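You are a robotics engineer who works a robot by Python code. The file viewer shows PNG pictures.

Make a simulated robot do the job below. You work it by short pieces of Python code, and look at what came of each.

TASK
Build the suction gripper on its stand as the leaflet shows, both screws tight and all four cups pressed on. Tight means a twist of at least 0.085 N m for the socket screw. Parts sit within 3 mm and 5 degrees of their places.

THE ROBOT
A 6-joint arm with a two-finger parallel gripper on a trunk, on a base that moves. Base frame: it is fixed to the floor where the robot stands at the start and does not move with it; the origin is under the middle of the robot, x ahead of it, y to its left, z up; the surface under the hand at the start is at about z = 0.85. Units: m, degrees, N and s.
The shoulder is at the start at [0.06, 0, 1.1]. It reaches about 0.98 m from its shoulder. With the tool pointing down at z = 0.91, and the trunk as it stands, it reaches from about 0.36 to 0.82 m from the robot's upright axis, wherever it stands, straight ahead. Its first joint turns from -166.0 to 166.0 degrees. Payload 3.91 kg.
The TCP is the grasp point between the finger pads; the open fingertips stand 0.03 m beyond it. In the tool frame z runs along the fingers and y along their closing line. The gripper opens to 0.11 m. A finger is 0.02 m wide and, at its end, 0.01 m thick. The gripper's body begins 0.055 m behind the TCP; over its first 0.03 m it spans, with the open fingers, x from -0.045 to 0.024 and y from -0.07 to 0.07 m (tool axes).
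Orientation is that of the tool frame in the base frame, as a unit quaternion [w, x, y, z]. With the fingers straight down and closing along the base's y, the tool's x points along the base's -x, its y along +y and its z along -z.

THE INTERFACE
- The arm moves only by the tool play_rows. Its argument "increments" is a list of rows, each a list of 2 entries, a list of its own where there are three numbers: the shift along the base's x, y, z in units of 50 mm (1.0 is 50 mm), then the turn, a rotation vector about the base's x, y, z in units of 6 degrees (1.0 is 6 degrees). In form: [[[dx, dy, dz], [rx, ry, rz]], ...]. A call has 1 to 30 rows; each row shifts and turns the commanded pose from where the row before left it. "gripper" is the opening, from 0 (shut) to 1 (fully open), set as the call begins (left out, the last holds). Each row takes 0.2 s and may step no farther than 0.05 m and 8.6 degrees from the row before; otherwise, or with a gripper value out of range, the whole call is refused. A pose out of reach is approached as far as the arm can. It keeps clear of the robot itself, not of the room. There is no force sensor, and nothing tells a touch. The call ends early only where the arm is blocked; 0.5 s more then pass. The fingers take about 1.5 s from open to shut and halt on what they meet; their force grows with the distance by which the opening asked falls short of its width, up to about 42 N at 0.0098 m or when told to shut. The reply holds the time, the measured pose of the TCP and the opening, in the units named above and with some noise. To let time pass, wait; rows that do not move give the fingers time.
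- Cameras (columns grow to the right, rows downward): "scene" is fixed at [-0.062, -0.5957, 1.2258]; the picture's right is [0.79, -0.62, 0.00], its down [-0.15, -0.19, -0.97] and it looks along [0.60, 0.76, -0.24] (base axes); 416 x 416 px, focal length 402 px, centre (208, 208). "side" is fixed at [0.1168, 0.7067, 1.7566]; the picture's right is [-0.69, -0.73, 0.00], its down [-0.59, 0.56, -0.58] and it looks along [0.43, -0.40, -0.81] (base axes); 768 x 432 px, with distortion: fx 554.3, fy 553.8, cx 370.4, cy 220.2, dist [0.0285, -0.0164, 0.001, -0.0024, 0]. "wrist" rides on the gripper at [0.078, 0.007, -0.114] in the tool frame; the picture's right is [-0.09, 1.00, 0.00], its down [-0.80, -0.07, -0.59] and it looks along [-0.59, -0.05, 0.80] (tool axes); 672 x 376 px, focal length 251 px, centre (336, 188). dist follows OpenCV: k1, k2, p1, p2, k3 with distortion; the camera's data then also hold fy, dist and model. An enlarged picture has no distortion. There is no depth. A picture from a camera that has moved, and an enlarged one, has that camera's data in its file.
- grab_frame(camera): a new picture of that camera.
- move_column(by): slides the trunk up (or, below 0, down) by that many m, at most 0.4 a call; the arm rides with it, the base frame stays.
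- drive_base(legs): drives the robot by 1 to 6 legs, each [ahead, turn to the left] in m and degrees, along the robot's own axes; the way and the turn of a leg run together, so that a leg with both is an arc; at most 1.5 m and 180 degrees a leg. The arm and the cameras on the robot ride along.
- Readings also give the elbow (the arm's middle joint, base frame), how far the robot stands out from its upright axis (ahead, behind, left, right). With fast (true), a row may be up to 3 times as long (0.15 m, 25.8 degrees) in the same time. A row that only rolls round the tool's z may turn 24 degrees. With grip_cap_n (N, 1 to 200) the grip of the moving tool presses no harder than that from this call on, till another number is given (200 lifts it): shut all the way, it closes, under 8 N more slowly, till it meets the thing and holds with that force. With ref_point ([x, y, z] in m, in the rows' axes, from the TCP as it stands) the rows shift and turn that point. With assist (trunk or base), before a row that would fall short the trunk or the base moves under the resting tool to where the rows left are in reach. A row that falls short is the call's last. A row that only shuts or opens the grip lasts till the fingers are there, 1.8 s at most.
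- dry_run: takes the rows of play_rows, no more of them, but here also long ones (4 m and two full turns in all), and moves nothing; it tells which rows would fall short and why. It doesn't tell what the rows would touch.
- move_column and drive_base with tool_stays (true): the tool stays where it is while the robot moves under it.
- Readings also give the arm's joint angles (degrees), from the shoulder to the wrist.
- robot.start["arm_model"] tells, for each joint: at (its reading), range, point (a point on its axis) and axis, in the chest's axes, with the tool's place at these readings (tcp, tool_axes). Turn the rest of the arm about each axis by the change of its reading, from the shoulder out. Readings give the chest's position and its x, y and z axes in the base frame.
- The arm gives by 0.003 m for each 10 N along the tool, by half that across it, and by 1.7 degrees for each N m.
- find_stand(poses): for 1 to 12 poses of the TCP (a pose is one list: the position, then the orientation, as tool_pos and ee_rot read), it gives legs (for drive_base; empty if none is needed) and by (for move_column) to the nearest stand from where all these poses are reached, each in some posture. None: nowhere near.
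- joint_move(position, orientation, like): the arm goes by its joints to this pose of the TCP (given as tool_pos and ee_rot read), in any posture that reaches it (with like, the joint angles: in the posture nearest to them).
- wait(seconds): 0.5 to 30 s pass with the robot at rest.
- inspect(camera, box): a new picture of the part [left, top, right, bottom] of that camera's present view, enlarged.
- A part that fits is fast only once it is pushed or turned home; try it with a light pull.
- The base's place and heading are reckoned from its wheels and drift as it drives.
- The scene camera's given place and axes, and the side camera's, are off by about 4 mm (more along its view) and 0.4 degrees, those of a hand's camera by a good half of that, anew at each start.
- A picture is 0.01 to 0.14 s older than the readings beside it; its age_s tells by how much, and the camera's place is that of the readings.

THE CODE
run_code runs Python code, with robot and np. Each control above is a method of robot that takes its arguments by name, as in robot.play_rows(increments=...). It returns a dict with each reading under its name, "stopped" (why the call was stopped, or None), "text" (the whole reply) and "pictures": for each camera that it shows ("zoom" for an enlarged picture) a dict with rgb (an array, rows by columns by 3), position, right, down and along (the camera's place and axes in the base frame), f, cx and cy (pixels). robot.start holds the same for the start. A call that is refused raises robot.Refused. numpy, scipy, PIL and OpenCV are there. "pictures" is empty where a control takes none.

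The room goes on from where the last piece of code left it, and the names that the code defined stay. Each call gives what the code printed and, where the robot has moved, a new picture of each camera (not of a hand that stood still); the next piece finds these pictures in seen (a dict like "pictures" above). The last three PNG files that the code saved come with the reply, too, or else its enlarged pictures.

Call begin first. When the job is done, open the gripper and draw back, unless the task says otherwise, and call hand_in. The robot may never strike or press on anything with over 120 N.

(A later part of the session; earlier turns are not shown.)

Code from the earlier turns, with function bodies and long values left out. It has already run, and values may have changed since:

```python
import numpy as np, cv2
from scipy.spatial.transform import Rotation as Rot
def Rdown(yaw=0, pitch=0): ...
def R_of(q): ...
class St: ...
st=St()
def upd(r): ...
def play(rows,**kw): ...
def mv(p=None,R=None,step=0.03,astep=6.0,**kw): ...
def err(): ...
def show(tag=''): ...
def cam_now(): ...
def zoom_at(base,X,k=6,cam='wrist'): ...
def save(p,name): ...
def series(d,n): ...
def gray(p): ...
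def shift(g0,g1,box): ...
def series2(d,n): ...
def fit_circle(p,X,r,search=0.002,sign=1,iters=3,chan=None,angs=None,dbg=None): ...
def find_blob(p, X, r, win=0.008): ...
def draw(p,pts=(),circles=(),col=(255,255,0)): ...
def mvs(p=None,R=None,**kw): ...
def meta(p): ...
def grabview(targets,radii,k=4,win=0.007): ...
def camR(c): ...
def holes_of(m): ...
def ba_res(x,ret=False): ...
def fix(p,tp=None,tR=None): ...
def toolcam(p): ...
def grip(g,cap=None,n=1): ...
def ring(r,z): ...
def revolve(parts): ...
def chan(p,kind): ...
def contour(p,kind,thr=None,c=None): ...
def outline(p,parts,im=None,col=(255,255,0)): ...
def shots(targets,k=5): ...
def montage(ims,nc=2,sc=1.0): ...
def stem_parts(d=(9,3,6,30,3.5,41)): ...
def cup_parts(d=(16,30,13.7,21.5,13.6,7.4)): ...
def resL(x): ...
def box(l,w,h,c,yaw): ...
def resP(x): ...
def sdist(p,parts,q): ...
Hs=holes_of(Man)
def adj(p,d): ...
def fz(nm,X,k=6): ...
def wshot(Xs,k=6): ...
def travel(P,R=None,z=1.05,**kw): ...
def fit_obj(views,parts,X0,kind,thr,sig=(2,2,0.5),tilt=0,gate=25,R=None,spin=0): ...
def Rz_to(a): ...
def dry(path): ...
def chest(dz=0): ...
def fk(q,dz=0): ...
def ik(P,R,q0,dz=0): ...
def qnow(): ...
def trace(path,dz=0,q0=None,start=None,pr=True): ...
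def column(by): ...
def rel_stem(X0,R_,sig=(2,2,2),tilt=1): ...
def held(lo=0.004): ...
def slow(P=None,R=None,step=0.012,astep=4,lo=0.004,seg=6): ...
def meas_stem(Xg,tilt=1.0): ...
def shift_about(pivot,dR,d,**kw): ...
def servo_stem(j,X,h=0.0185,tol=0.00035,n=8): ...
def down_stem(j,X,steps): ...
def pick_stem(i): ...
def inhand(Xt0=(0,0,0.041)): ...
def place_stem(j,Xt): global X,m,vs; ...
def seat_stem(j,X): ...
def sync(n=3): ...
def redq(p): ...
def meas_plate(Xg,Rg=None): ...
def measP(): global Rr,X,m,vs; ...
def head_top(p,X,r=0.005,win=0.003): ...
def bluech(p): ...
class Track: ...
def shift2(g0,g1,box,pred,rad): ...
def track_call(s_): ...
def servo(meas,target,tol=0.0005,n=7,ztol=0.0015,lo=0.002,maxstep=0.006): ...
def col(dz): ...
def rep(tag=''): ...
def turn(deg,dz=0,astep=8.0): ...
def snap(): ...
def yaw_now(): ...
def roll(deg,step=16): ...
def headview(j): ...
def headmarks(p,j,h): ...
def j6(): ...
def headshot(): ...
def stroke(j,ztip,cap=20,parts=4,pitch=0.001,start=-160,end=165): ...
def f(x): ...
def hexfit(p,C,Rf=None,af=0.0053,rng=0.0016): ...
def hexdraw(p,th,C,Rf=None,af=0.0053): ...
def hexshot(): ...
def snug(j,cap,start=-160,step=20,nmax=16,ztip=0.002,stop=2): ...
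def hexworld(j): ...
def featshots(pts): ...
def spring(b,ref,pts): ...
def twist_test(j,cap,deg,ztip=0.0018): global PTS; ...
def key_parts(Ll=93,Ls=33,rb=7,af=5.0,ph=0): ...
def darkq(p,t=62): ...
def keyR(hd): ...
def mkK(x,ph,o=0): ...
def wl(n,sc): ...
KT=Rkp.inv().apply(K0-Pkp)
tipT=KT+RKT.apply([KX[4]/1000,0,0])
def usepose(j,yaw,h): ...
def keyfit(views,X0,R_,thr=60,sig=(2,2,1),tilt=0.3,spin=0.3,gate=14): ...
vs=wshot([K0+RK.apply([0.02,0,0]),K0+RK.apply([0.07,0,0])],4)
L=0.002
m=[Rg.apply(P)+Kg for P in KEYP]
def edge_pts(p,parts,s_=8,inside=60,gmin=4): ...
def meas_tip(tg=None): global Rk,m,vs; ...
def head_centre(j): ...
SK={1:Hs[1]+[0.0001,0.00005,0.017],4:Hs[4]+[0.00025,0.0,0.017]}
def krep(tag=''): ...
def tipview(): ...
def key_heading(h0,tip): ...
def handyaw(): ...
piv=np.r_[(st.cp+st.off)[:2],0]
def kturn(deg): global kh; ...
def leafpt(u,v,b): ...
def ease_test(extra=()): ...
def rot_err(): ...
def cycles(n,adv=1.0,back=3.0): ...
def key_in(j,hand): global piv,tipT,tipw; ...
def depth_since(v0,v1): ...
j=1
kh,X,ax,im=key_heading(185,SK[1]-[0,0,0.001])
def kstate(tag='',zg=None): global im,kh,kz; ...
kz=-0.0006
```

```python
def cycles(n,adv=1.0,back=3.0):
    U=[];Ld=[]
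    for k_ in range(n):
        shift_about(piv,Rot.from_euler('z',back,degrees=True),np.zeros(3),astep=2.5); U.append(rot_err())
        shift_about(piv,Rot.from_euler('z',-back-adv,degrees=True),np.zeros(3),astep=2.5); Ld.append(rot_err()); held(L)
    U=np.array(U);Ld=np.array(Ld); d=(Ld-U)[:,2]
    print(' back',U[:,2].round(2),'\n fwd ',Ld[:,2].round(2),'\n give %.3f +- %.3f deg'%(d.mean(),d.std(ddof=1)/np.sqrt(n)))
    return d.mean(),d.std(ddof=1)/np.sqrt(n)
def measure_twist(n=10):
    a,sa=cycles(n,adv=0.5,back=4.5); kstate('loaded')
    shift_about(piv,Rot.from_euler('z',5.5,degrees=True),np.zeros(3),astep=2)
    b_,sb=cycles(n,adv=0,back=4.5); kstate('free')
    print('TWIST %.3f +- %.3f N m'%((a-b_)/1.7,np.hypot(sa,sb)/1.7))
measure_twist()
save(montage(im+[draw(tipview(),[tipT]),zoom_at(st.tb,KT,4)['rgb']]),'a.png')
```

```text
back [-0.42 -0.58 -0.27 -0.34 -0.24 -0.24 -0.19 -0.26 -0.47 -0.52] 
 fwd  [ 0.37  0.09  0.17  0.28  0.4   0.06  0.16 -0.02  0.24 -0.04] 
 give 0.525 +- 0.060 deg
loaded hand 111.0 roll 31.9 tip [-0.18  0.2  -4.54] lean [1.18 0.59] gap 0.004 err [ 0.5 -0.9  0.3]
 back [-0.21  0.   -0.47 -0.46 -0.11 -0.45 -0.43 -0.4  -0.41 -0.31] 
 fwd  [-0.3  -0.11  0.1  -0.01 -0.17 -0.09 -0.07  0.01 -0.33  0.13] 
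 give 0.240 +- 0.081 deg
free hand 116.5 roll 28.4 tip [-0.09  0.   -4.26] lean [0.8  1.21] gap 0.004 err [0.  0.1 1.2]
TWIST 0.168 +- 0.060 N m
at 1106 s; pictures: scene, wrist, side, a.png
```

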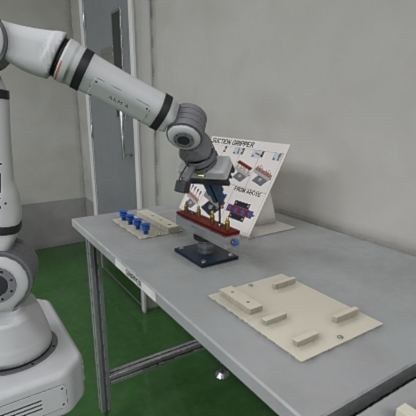

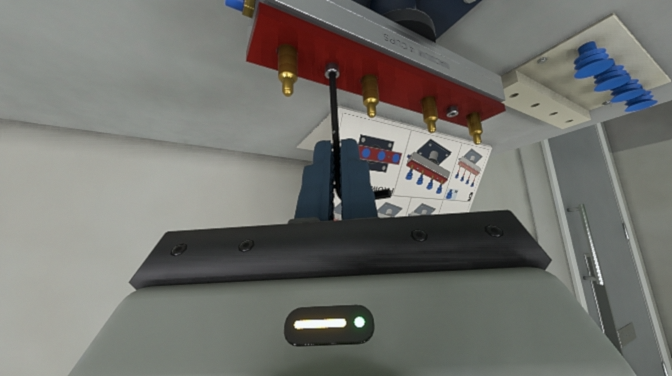

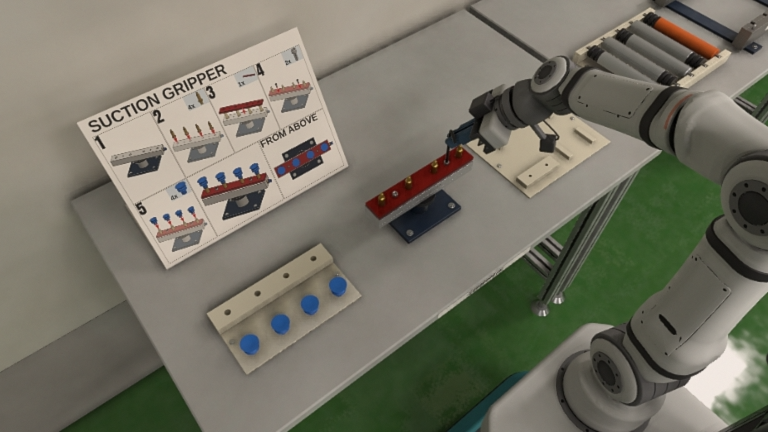

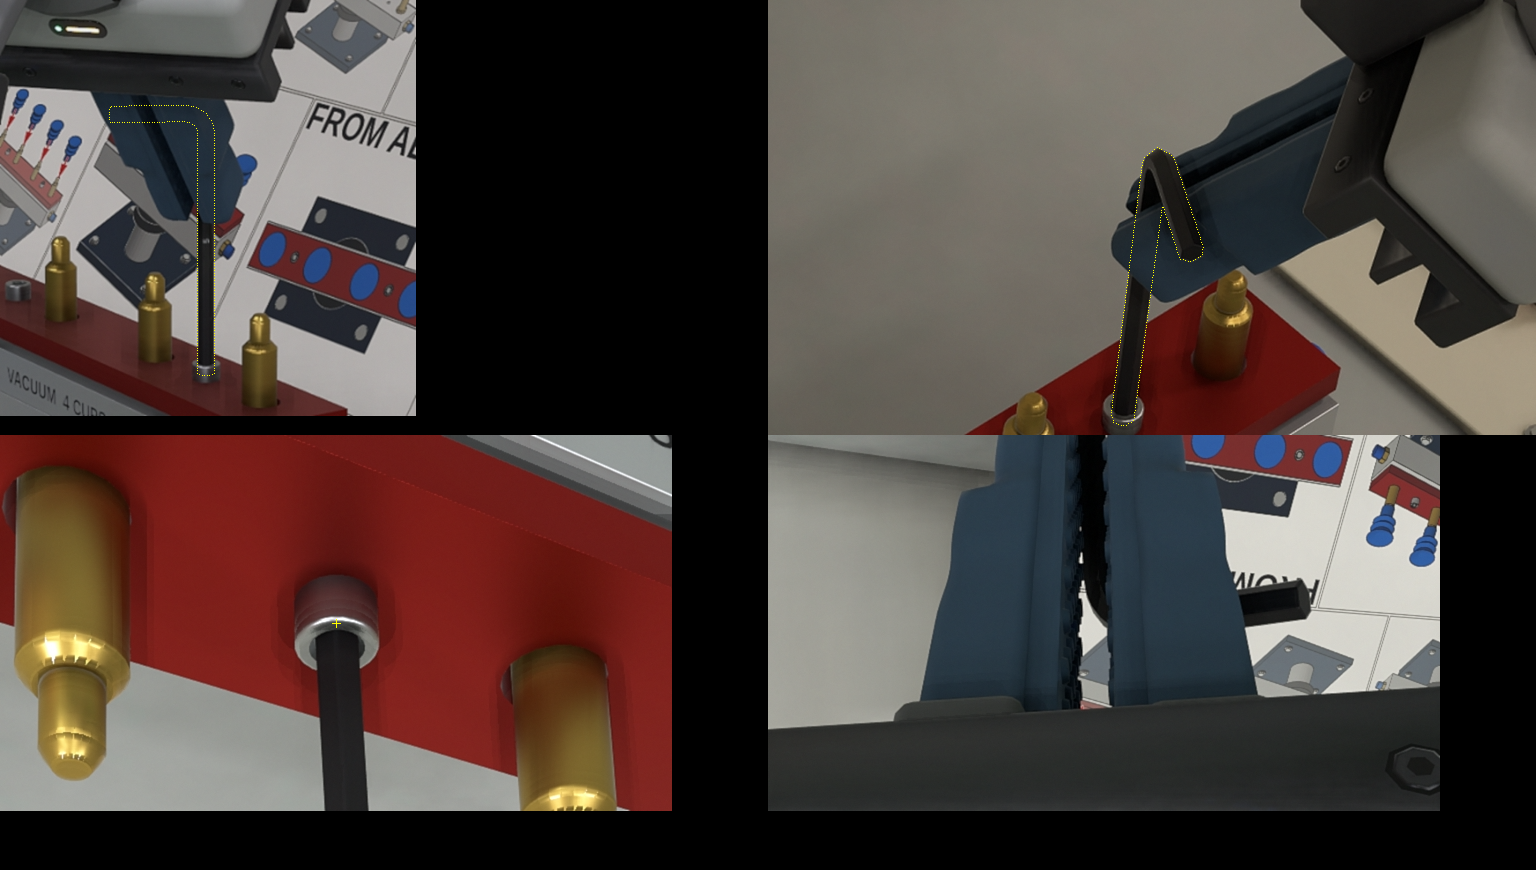

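```python
for d_ in (5.5,5,5):
    shift_about(piv,Rot.from_euler('z',-d_,degrees=True),np.zeros(3),astep=1.7); e=rot_err(); kstate('e %.2f'%e[2],-0.0035)
    if st.gap>0.0046: break
def key_out():
    shift_about(piv,Rot.from_euler('z',8.5,degrees=True),np.zeros(3),astep=2)
    mv(st.cp+[0,0,0.008],step=0.001); mv(st.cp+[0,0,0.014],step=0.004); upd(robot.wait(seconds=0.5)); held(L); show()
    w=wshot([SK[j]],6)[0]; th,C,sc=hexfit(w,Hs[j]+[0,0,0.0163],rng=0.002); print('wrist',th,sc)
    th2,C2,sc2,zs,zc=head_centre(j); print('side',th2,sc2)
    save(montage([hexdraw(w,th,C),draw(zc,circles=[(Hs[j]+[0,0,0.017],0.005)]),zs['rgb']]),'a.png')
key_out()
print('far socket',head_centre(4)[:3])
```

```text
e -0.07 hand 111.0 roll 31.4 tip [ 0.07 -0.1  -3.5 ] lean [0.52 1.53] gap 0.004 err [ 0.3 -0.2  0.5]
e 0.43 hand 106.0 roll 33.3 tip [-0.24  0.22 -4.68] lean [1.24 0.6 ] gap 0.004 err [0.4 0.5 0.6]
e 0.10 hand 101.0 roll 33.8 tip [-0.27 -0.08 -4.23] lean [1.15 0.8 ] gap 0.004 err [-1.  -0.3  1.1]
 p [0.5128 0.1016 1.0547] err mm [-1.01  1.06  1.61] deg [ 0.13 -0.16 -0.33] gap 0.004 t 1115.0
wrist 50.40141046093885 0.7728861462049322
side 52.871234305122755 0.8904995207801273
far socket (np.float64(2.2271239871224315), array([0.5461, 0.2332, 0.9516]), np.float64(0.8818240724833047))
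at 1115 s; pictures: scene, wrist, side, a.png
```

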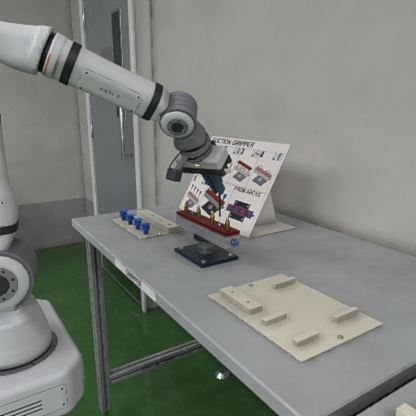

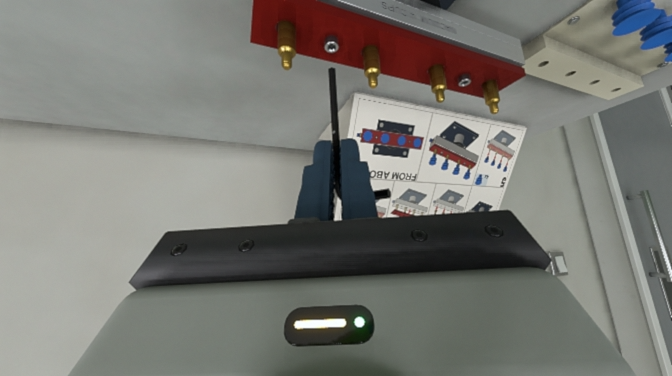

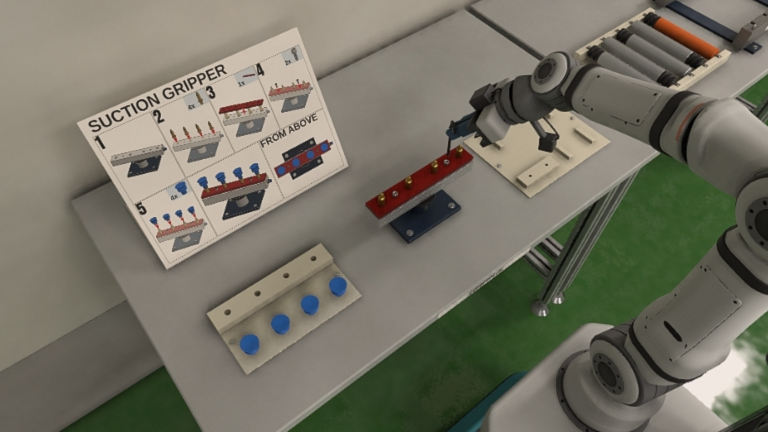

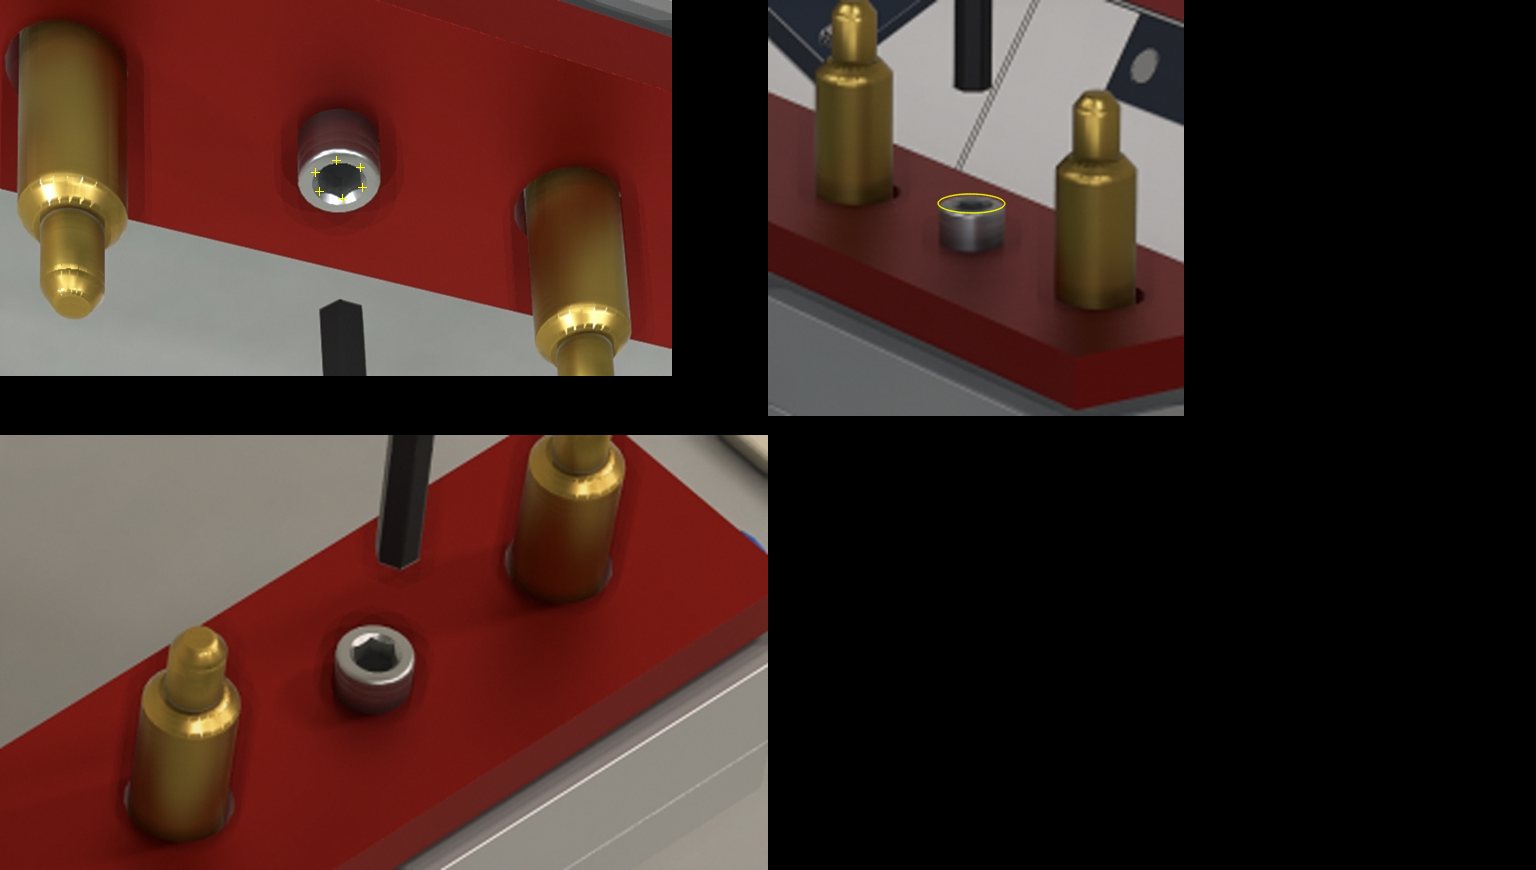

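```python
j=4
trace([(SK[4]+[0,0,0.04]-Rdown(y,40).apply(tipT),Rdown(y,40)) for y in (20,92.5)]+[(SK[4]+[0,0,-0.004]-Rdown(y,40).apply(tipT),Rdown(y,40)) for y in (92.5,45,0)])
def meas2():
    X=meas_tip(); X[2]=(st.p+st.R.apply(tipT))[2]+0.0005; return X
def key_over(j,hand):
    global piv,kz
    R_=Rdown(hand-90,40)
    slow(st.cp+[0,0,max(0,SK[j][2]+0.045-(st.cp+st.cR.apply(tipT))[2])],lo=L)
    slow(SK[j]+[0,0,0.045]-R_.apply(tipT),R_,lo=L); sync(2)
    slow(SK[j]+[0,0,0.008]-R_.apply(tipT),R_,lo=L); upd(robot.wait(seconds=0.5))
    X=meas2(); ax=Rk.apply([-1,0,0]); print('tip',((X-SK[j])*1000).round(2),'lean',np.degrees(ax[:2]).round(2))
    dR=Rz_to(ax).inv() if np.degrees(np.arccos(ax[2]))>0.6 else Rot.identity()
    shift_about(X,dR,SK[j]+[0,0,0.0035]-X,step=0.003)
    P=servo(meas2,SK[j]+[0,0,0.003],tol=0.0003,n=16,ztol=0.002)
    piv=np.r_[(st.cp+st.cR.apply(tipT)+(SK[j]-st.cp-st.off))[:2],SK[j][2]]
    kz=P[2]-SK[j][2]; kstate('over')
key_over(4,182.7)
save(montage(im+[draw(tipview(),[tipT]),fz('scene',SK[j],14)['rgb']]),'a.png')
```

```text
[0.529 0.227 1.077] [ -6.  -8. 119.  23.  33. -35.] margin 26 min|j5| 33 
   [0.547 0.214 1.077] [   6.   14.   94.   39.   85. -111.] margin 26 min|j5| 33 
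   [0.547 0.214 1.033] [   6.   15.   98.   39.   80. -115.] margin 26 min|j5| 33 
   [0.533 0.22  1.033] [  3.  -1. 119.  46.  46. -81.] margin 26 min|j5| 33 
   [0.527 0.233 1.033] [-15.  -7. 125. -15.  23.  21.] margin 22 min|j5| 22 
sync [ 0.9  0.3 -1. ] [ 0.04 -0.2  -0.35]
tip [-1.07 -0.2   9.48] lean [1.42 0.88]
  err mm [ 0.54 -0.01 -0.13]
  err mm [ 0.01  0.13 -1.03]
over hand -177.3 roll 31.1 tip [-0.05 -0.55  3.53] lean [-1.27  1.61] gap 0.004 err [-0.2 -0.5 -0.7]
at 1127 s; pictures: scene, wrist, side, a.png
```

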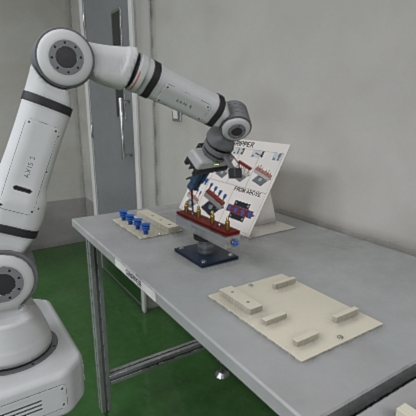

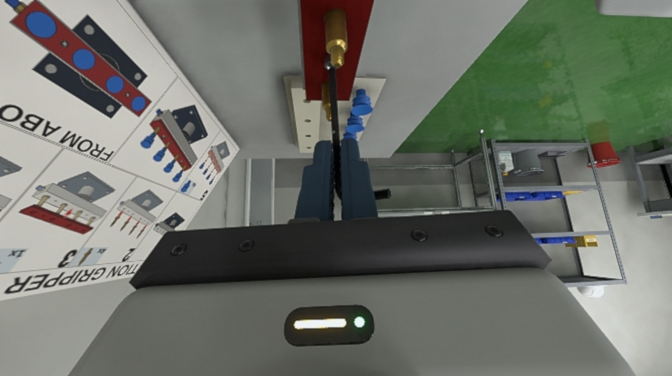

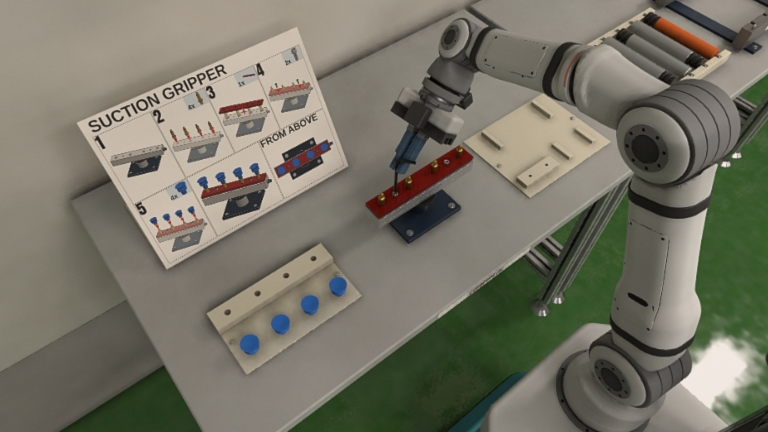

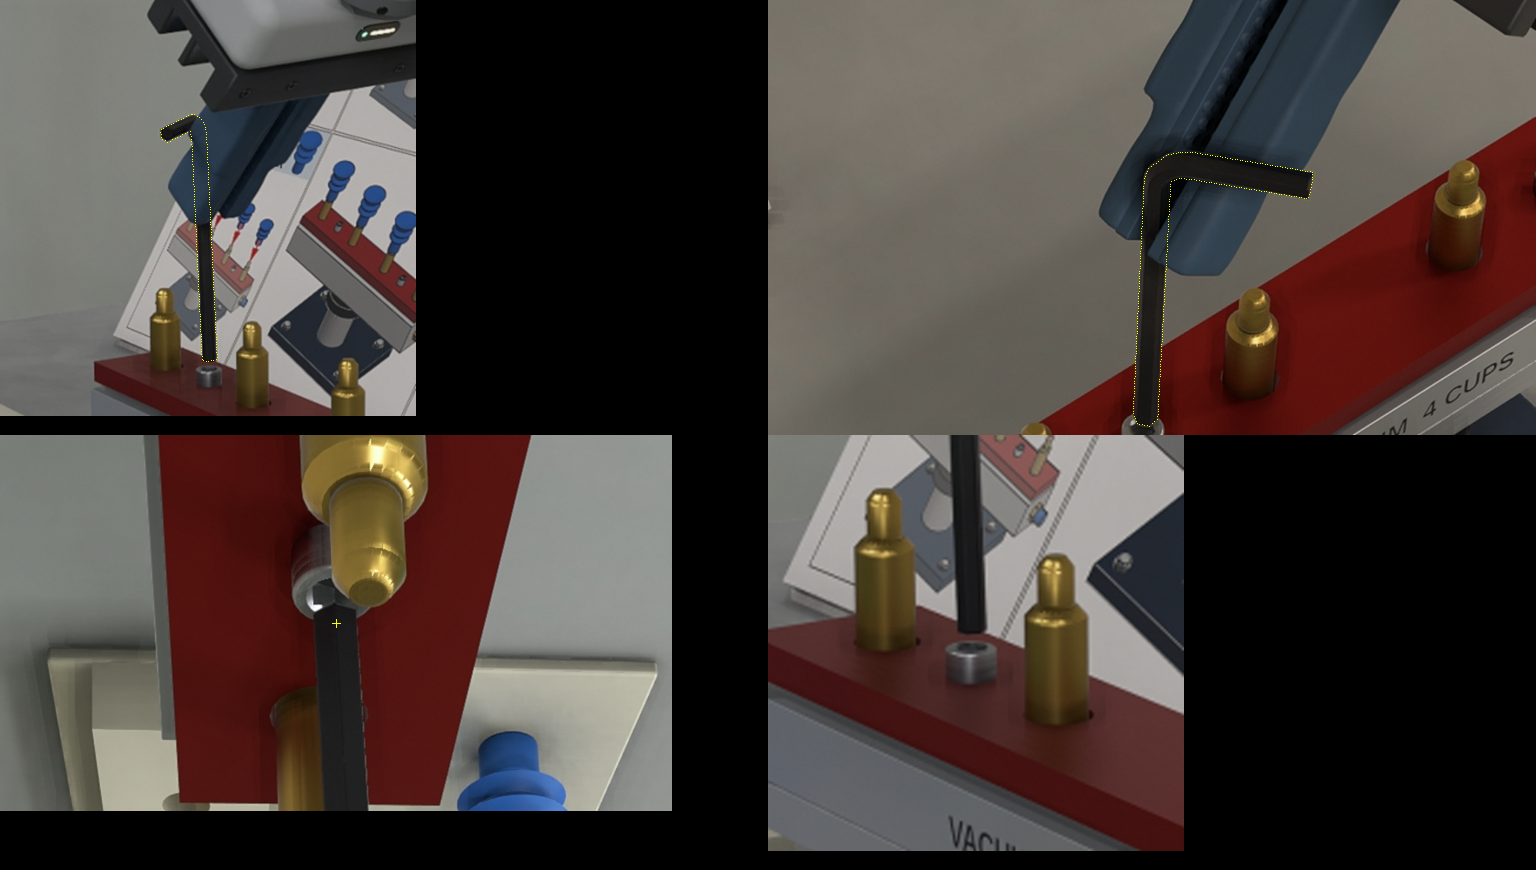

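```python
import inspect as _ins
axs=[]
for k in range(2):
    kh,X,ax,im=key_heading(handyaw()%360+31,SK[j]+[0,0,kz]); axs.append(ax); print(kh,((X-SK[j])*1000).round(2),np.degrees(ax[:2]).round(2))
ax=np.mean(axs,0)
shift_about(X,Rz_to(ax).inv(),np.zeros(3),step=0.003)
P=servo(meas2,SK[j]+[0,0,0.003],tol=0.0003,n=16,ztol=0.002)
piv=np.r_[(st.cp+st.cR.apply(tipT)+(SK[j]-st.cp-st.off))[:2],SK[j][2]]
kz=P[2]-SK[j][2]; kstate('over'); print(piv-SK[j])
save(montage(im),'a.png')
```

```text
-146.28203888667912 [-0.05 -0.54  3.56] [-1.29  1.59]
-146.28040735126174 [-0.04 -0.54  3.55] [-1.28  1.59]
  err mm [-0.57  0.26  0.51]
  err mm [ 0.76 -0.38 -0.09]
  err mm [ 0.77 -0.26 -0.49]
  err mm [-0.21 -0.44  0.41]
  err mm [ 0.4  -0.58  0.31]
  err mm [ 0.57 -0.32 -0.59]
  err mm [ 0.03  0.07 -1.29]
over hand -177.3 roll 30.8 tip [ 0.1  -1.28  3.45] lean [-0.44  0.28] gap 0.004 err [-0.3 -1.6 -0.6]
[0.0003 0.0006 0.    ]
at 1137 s; pictures: scene, wrist, side, a.png
```

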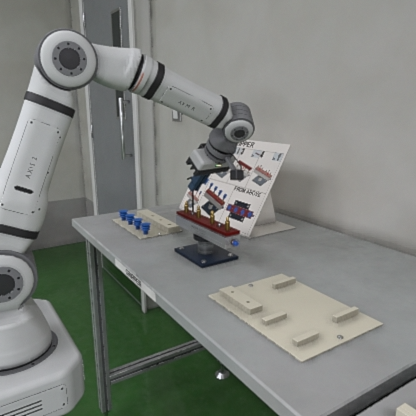

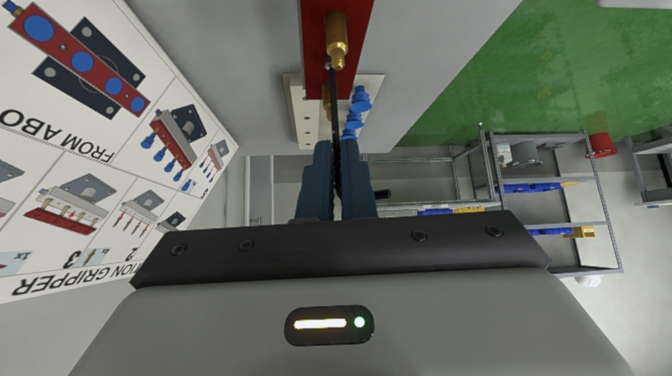

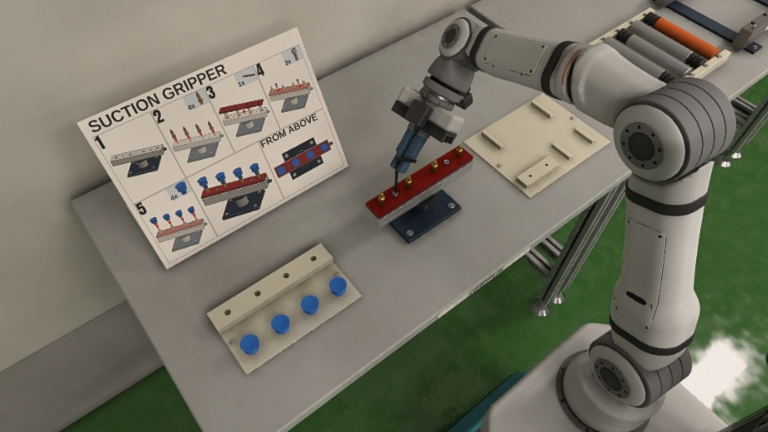

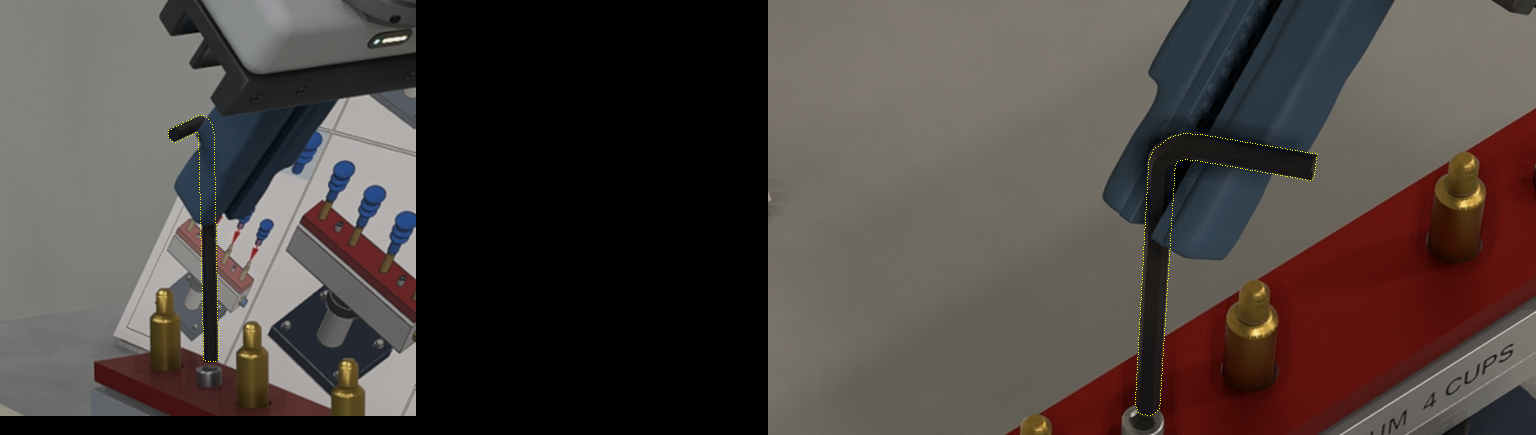

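```python
X1=meas_tip(); print(((X1-SK[j])*1000).round(2), np.degrees(Rk.apply([-1,0,0])[:2]))
ims=[outline(p,m) for p in vs]
vv=[fz('scene',SK[j]+[0,0,0.004],24),fz('side',SK[j]+[0,0,0.004],24)]
ims2=[draw(p,circles=[(SK[j],0.005),(SK[j],0.0027),(SK[j]+[0,0,0.0035],0.0026)]) for p in vv]
save(montage(ims),'a.png'); save(montage(ims2),'b.png'); save(montage([p['rgb'] for p in vv]),'c.png')
```

```text
[ 0.02  0.06 -0.88] [-0.5013 -2.6894]
at 1137 s; pictures: a.png, b.png, c.png
```

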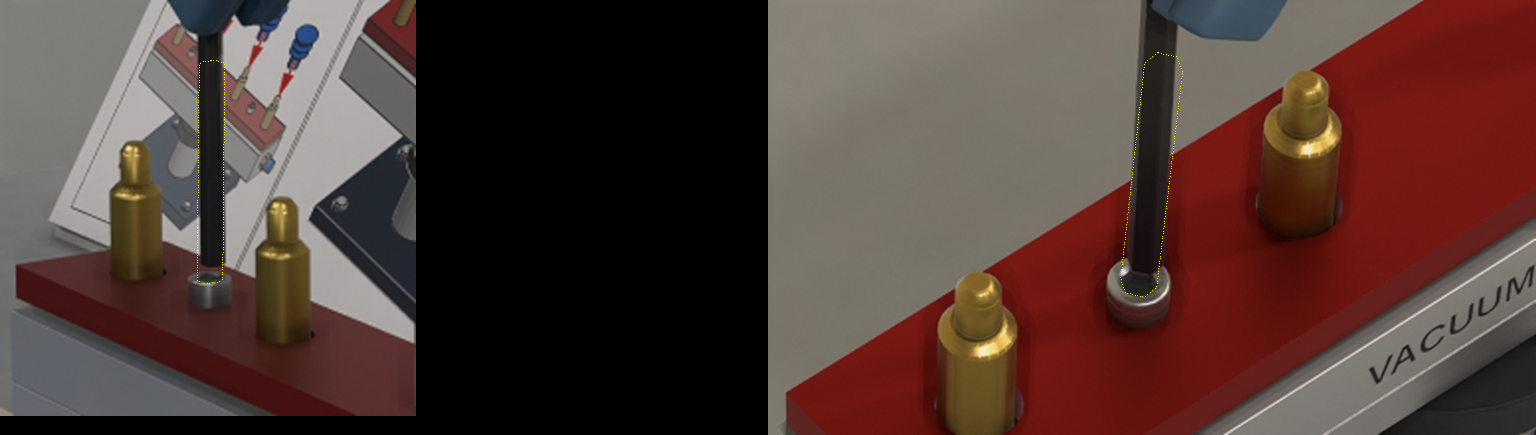

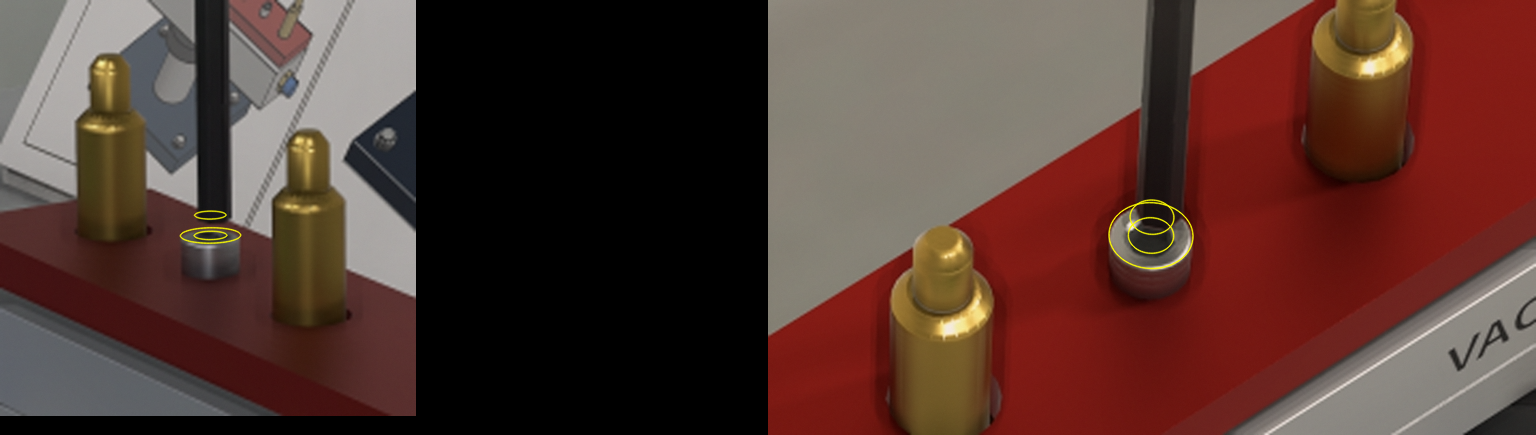

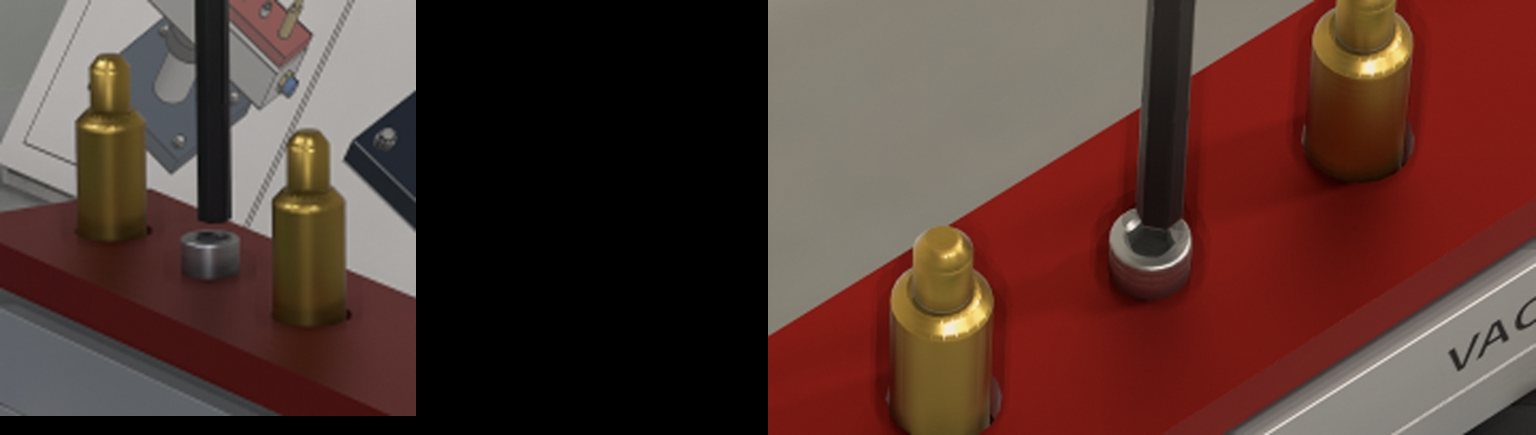

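```python
def meas3():
    global kh,kz,im,kax
    kh,X,kax,im=key_heading(handyaw()%360+31,SK[j]+[0,0,kz]); kz=X[2]-SK[j][2]; return X
P=servo(meas3,SK[j]+[0,0,0.003],tol=0.0003,n=16,ztol=0.0015)
kstate('over')
tipT2=st.cR.inv().apply(st.off); print(tipT2, tipT)
piv=np.r_[(st.cp+st.off)[:2],SK[j][2]]; print(piv-SK[j])
vv=[fz('scene',SK[j]+[0,0,0.004],24),fz('side',SK[j]+[0,0,0.004],24)]
save(montage([p['rgb'] for p in vv]),'c.png')
```

```text
err mm [ 0.1  -1.3   0.44]
  err mm [0.01 0.16 0.18]
over hand -177.3 roll 30.8 tip [0.06 0.11 3.18] lean [-0.45  0.33] gap 0.004 err [-1.3  0.9  1. ]
[0.0399 0.0003 0.0741] [0.0398 0.     0.0766]
[0.     0.0001 0.    ]
at 1139 s; pictures: scene, wrist, side, c.png
```

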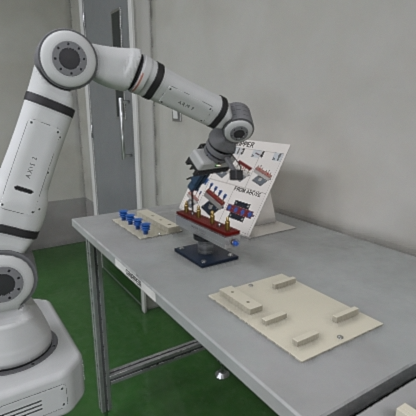

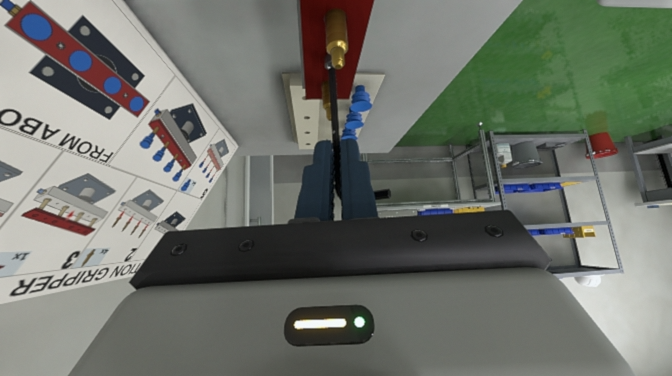

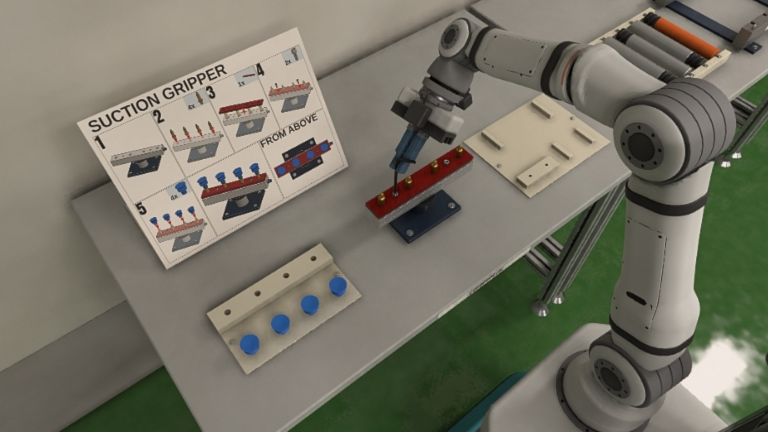

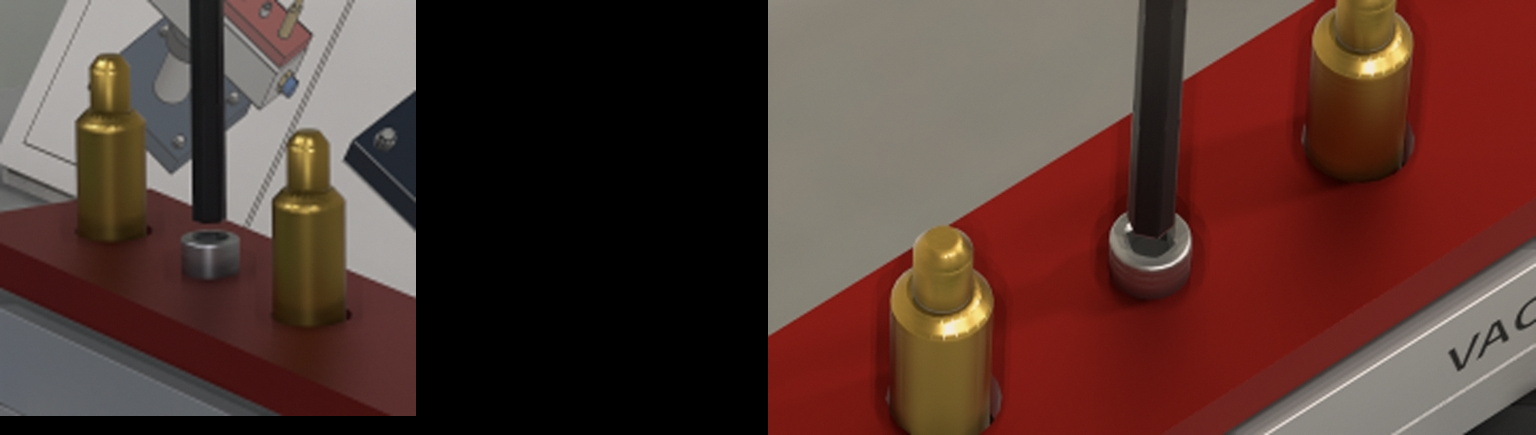

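```python
col(-0.003); kstate('a',kz-0.003)
for k in range(3):
    z0=kz; col(-0.001); kstate('b',kz-0.0008)
    if z0-kz<0.0003: print('hang'); break
vv=[fz('scene',SK[j]+[0,0,0.004],24),fz('side',SK[j]+[0,0,0.004],24)]
save(montage([p['rgb'] for p in vv]),'c.png')
```

```text
a hand -177.3 roll 30.6 tip [ 0.2   0.13 -0.15] lean [-0.42  0.31] gap 0.004 err [-1.2 -0.   0.5]
b hand -177.3 roll 30.6 tip [ 0.03  0.01 -1.04] lean [-0.48  0.27] gap 0.004 err [-1.  -0.9  0.2]
b hand -177.3 roll 30.5 tip [ 0.04 -0.06 -2.38] lean [-0.4   0.31] gap 0.004 err [ 0.4 -0.2  0.5]
b hand -177.3 roll 30.4 tip [ 0.11 -0.13 -3.38] lean [-0.41  0.35] gap 0.004 err [-0.1 -1.8 -1.2]
at 1146 s; pictures: scene, wrist, side, c.png
```

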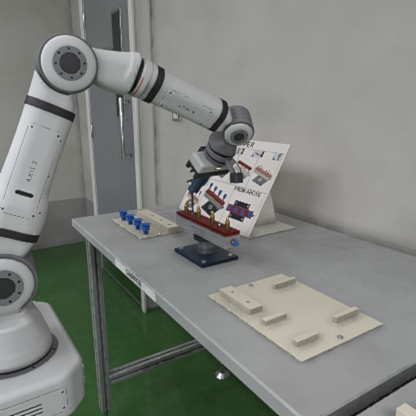

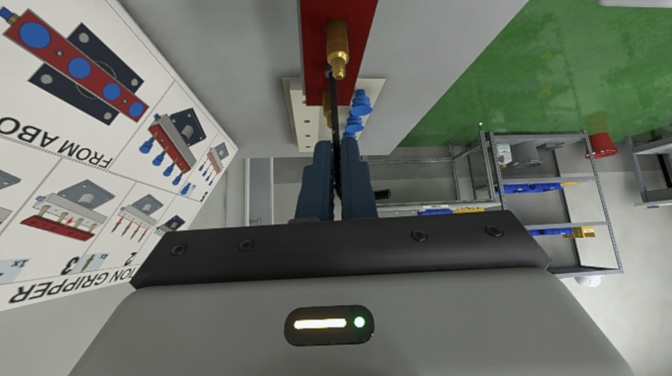

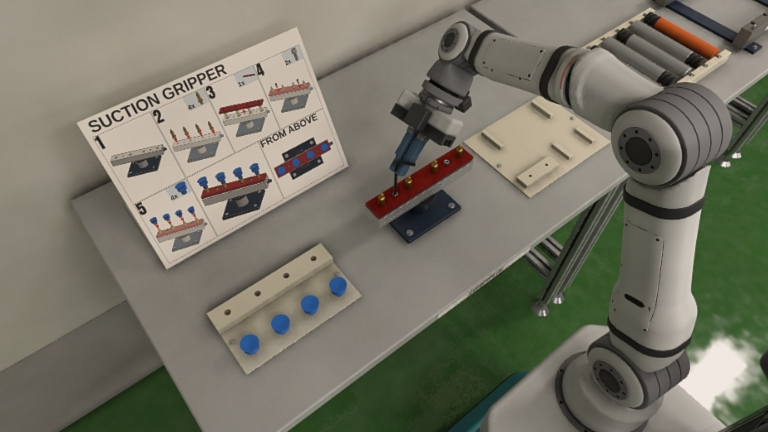

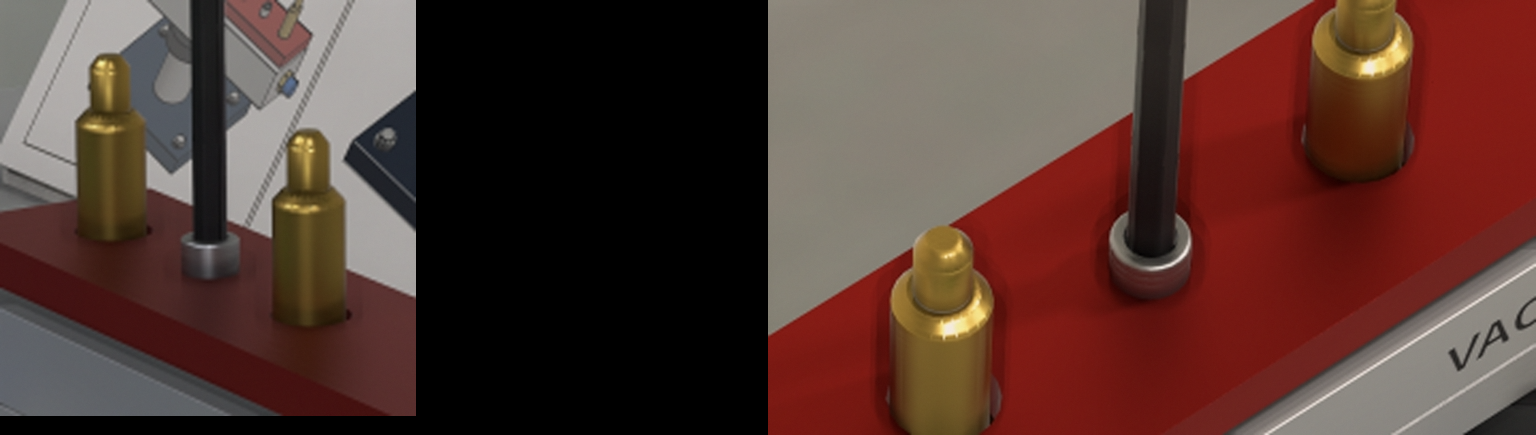

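```python
for k in range(10):
    shift_about(piv,Rot.from_euler('z',-5,degrees=True),np.zeros(3),astep=1.7)
    e=rot_err(); kstate('t%d rz %.2f'%(k,e[2]))
    if kz>-0.002 or (kh-handyaw())%360>36: break
save(montage(im),'a.png')
```

```text
t0 rz 0.05 hand 177.7 roll 30.0 tip [-0.01  0.06 -2.4 ] lean [-0.12  0.16] gap 0.004 err [ 0.4 -0.7  0.2]
t1 rz 0.25 hand 172.7 roll 31.3 tip [-0.15 -0.15 -2.55] lean [0.04 0.21] gap 0.004 err [ 0.9 -1.   1.4]
t2 rz 0.32 hand 167.7 roll 31.0 tip [-0.18 -0.03 -2.54] lean [-0.07 -0.06] gap 0.004 err [-0.5 -0.9  2.2]
t3 rz 0.20 hand 162.7 roll 31.8 tip [-0.09 -0.01 -2.56] lean [-0.22  0.01] gap 0.004 err [-0.6 -1.8  0.9]
t4 rz 0.17 hand 157.7 roll 32.7 tip [-0.01  0.03 -2.6 ] lean [0.04 0.36] gap 0.004 err [-0.5 -0.6  0.2]
t5 rz 0.34 hand 152.7 roll 32.6 tip [-0.07  0.   -2.64] lean [0.03 0.23] gap 0.004 err [-0.2 -0.8  0.2]
t6 rz 0.17 hand 147.7 roll 31.7 tip [ 0.06  0.27 -2.54] lean [ 0.05 -0.07] gap 0.004 err [ 0.9 -0.9  1.4]
t7 rz 0.42 hand 142.7 roll 32.1 tip [-0.02  0.2  -2.63] lean [ 0.05 -0.25] gap 0.004 err [1.  0.6 1.6]
t8 rz 0.01 hand 137.7 roll 33.3 tip [-0.08  0.04 -3.01] lean [0.41 0.27] gap 0.004 err [-1.2  0.3  0.8]
t9 rz 0.24 hand 132.7 roll 33.9 tip [-0.01  0.01 -2.77] lean [0.14 0.5 ] gap 0.004 err [ 0.2 -0.1  0.6]
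at 1160 s; pictures: scene, wrist, side, a.png
```

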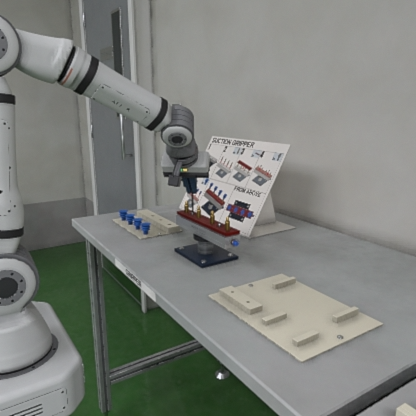

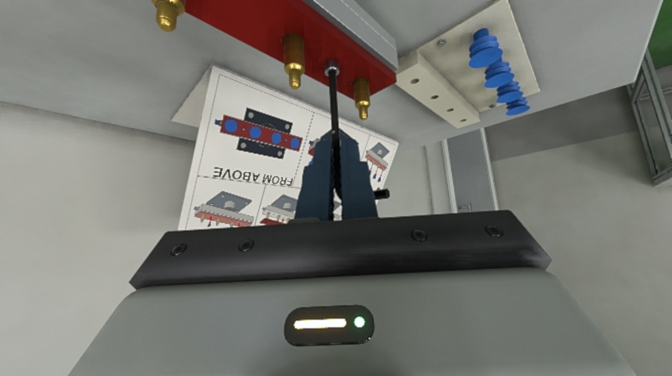

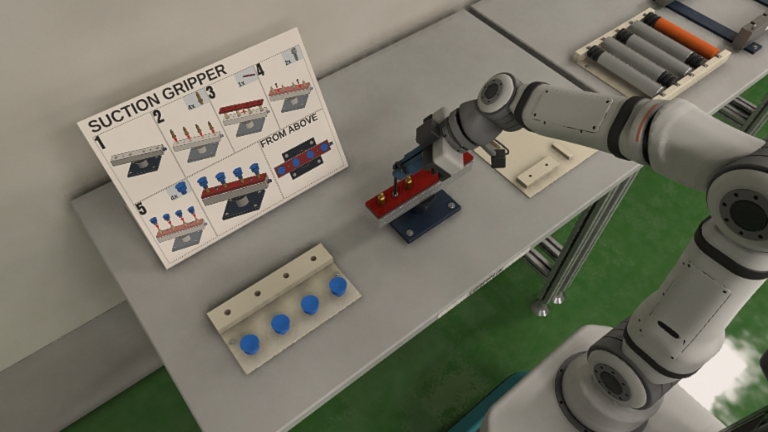

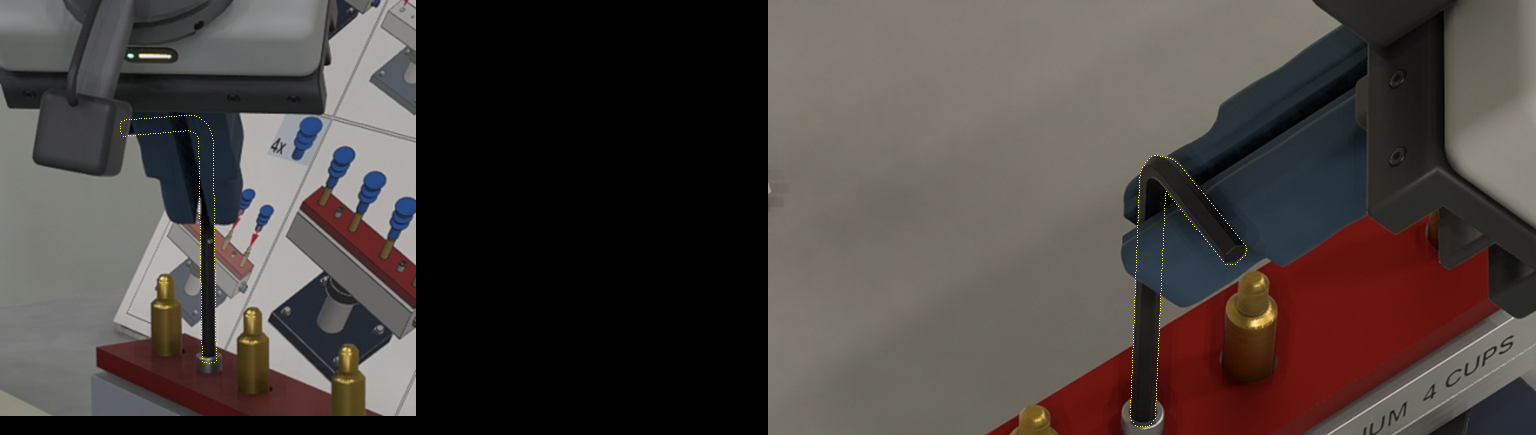

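```python
for k in range(6):
    shift_about(piv,Rot.from_euler('z',-5,degrees=True),np.zeros(3),astep=1.7)
    e=rot_err(); kstate('t%d rz %.2f'%(k,e[2]))
    if kz>-0.002 or (kh-handyaw())%360>38: break
save(montage(im),'a.png')
```

```text
t0 rz 0.26 hand 127.7 roll 34.7 tip [-0.17 -0.04 -2.68] lean [0.49 0.41] gap 0.004 err [ 0.5 -0.8  0.9]
t1 rz 0.11 hand 122.7 roll 34.7 tip [-0.13 -0.05 -2.86] lean [0.56 0.52] gap 0.004 err [0.6 0.  1. ]
t2 rz 0.30 hand 117.7 roll 34.7 tip [-0.02 -0.03 -3.16] lean [0.48 0.24] gap 0.004 err [ 0.6 -0.7  1.1]
t3 rz 0.19 hand 112.7 roll 35.0 tip [-0.08 -0.04 -3.14] lean [0.25 0.  ] gap 0.004 err [ 0.1 -1.8  0.5]
t4 rz -0.04 hand 107.7 roll 34.9 tip [-0.17 -0.04 -3.09] lean [0.65 0.17] gap 0.004 err [ 0.5 -0.8  0.2]
t5 rz -0.06 hand 102.7 roll 35.2 tip [-0.1  -0.11 -3.23] lean [0.48 0.27] gap 0.004 err [ 0.4 -0.2  0.8]
at 1169 s; pictures: scene, wrist, side, a.png
```

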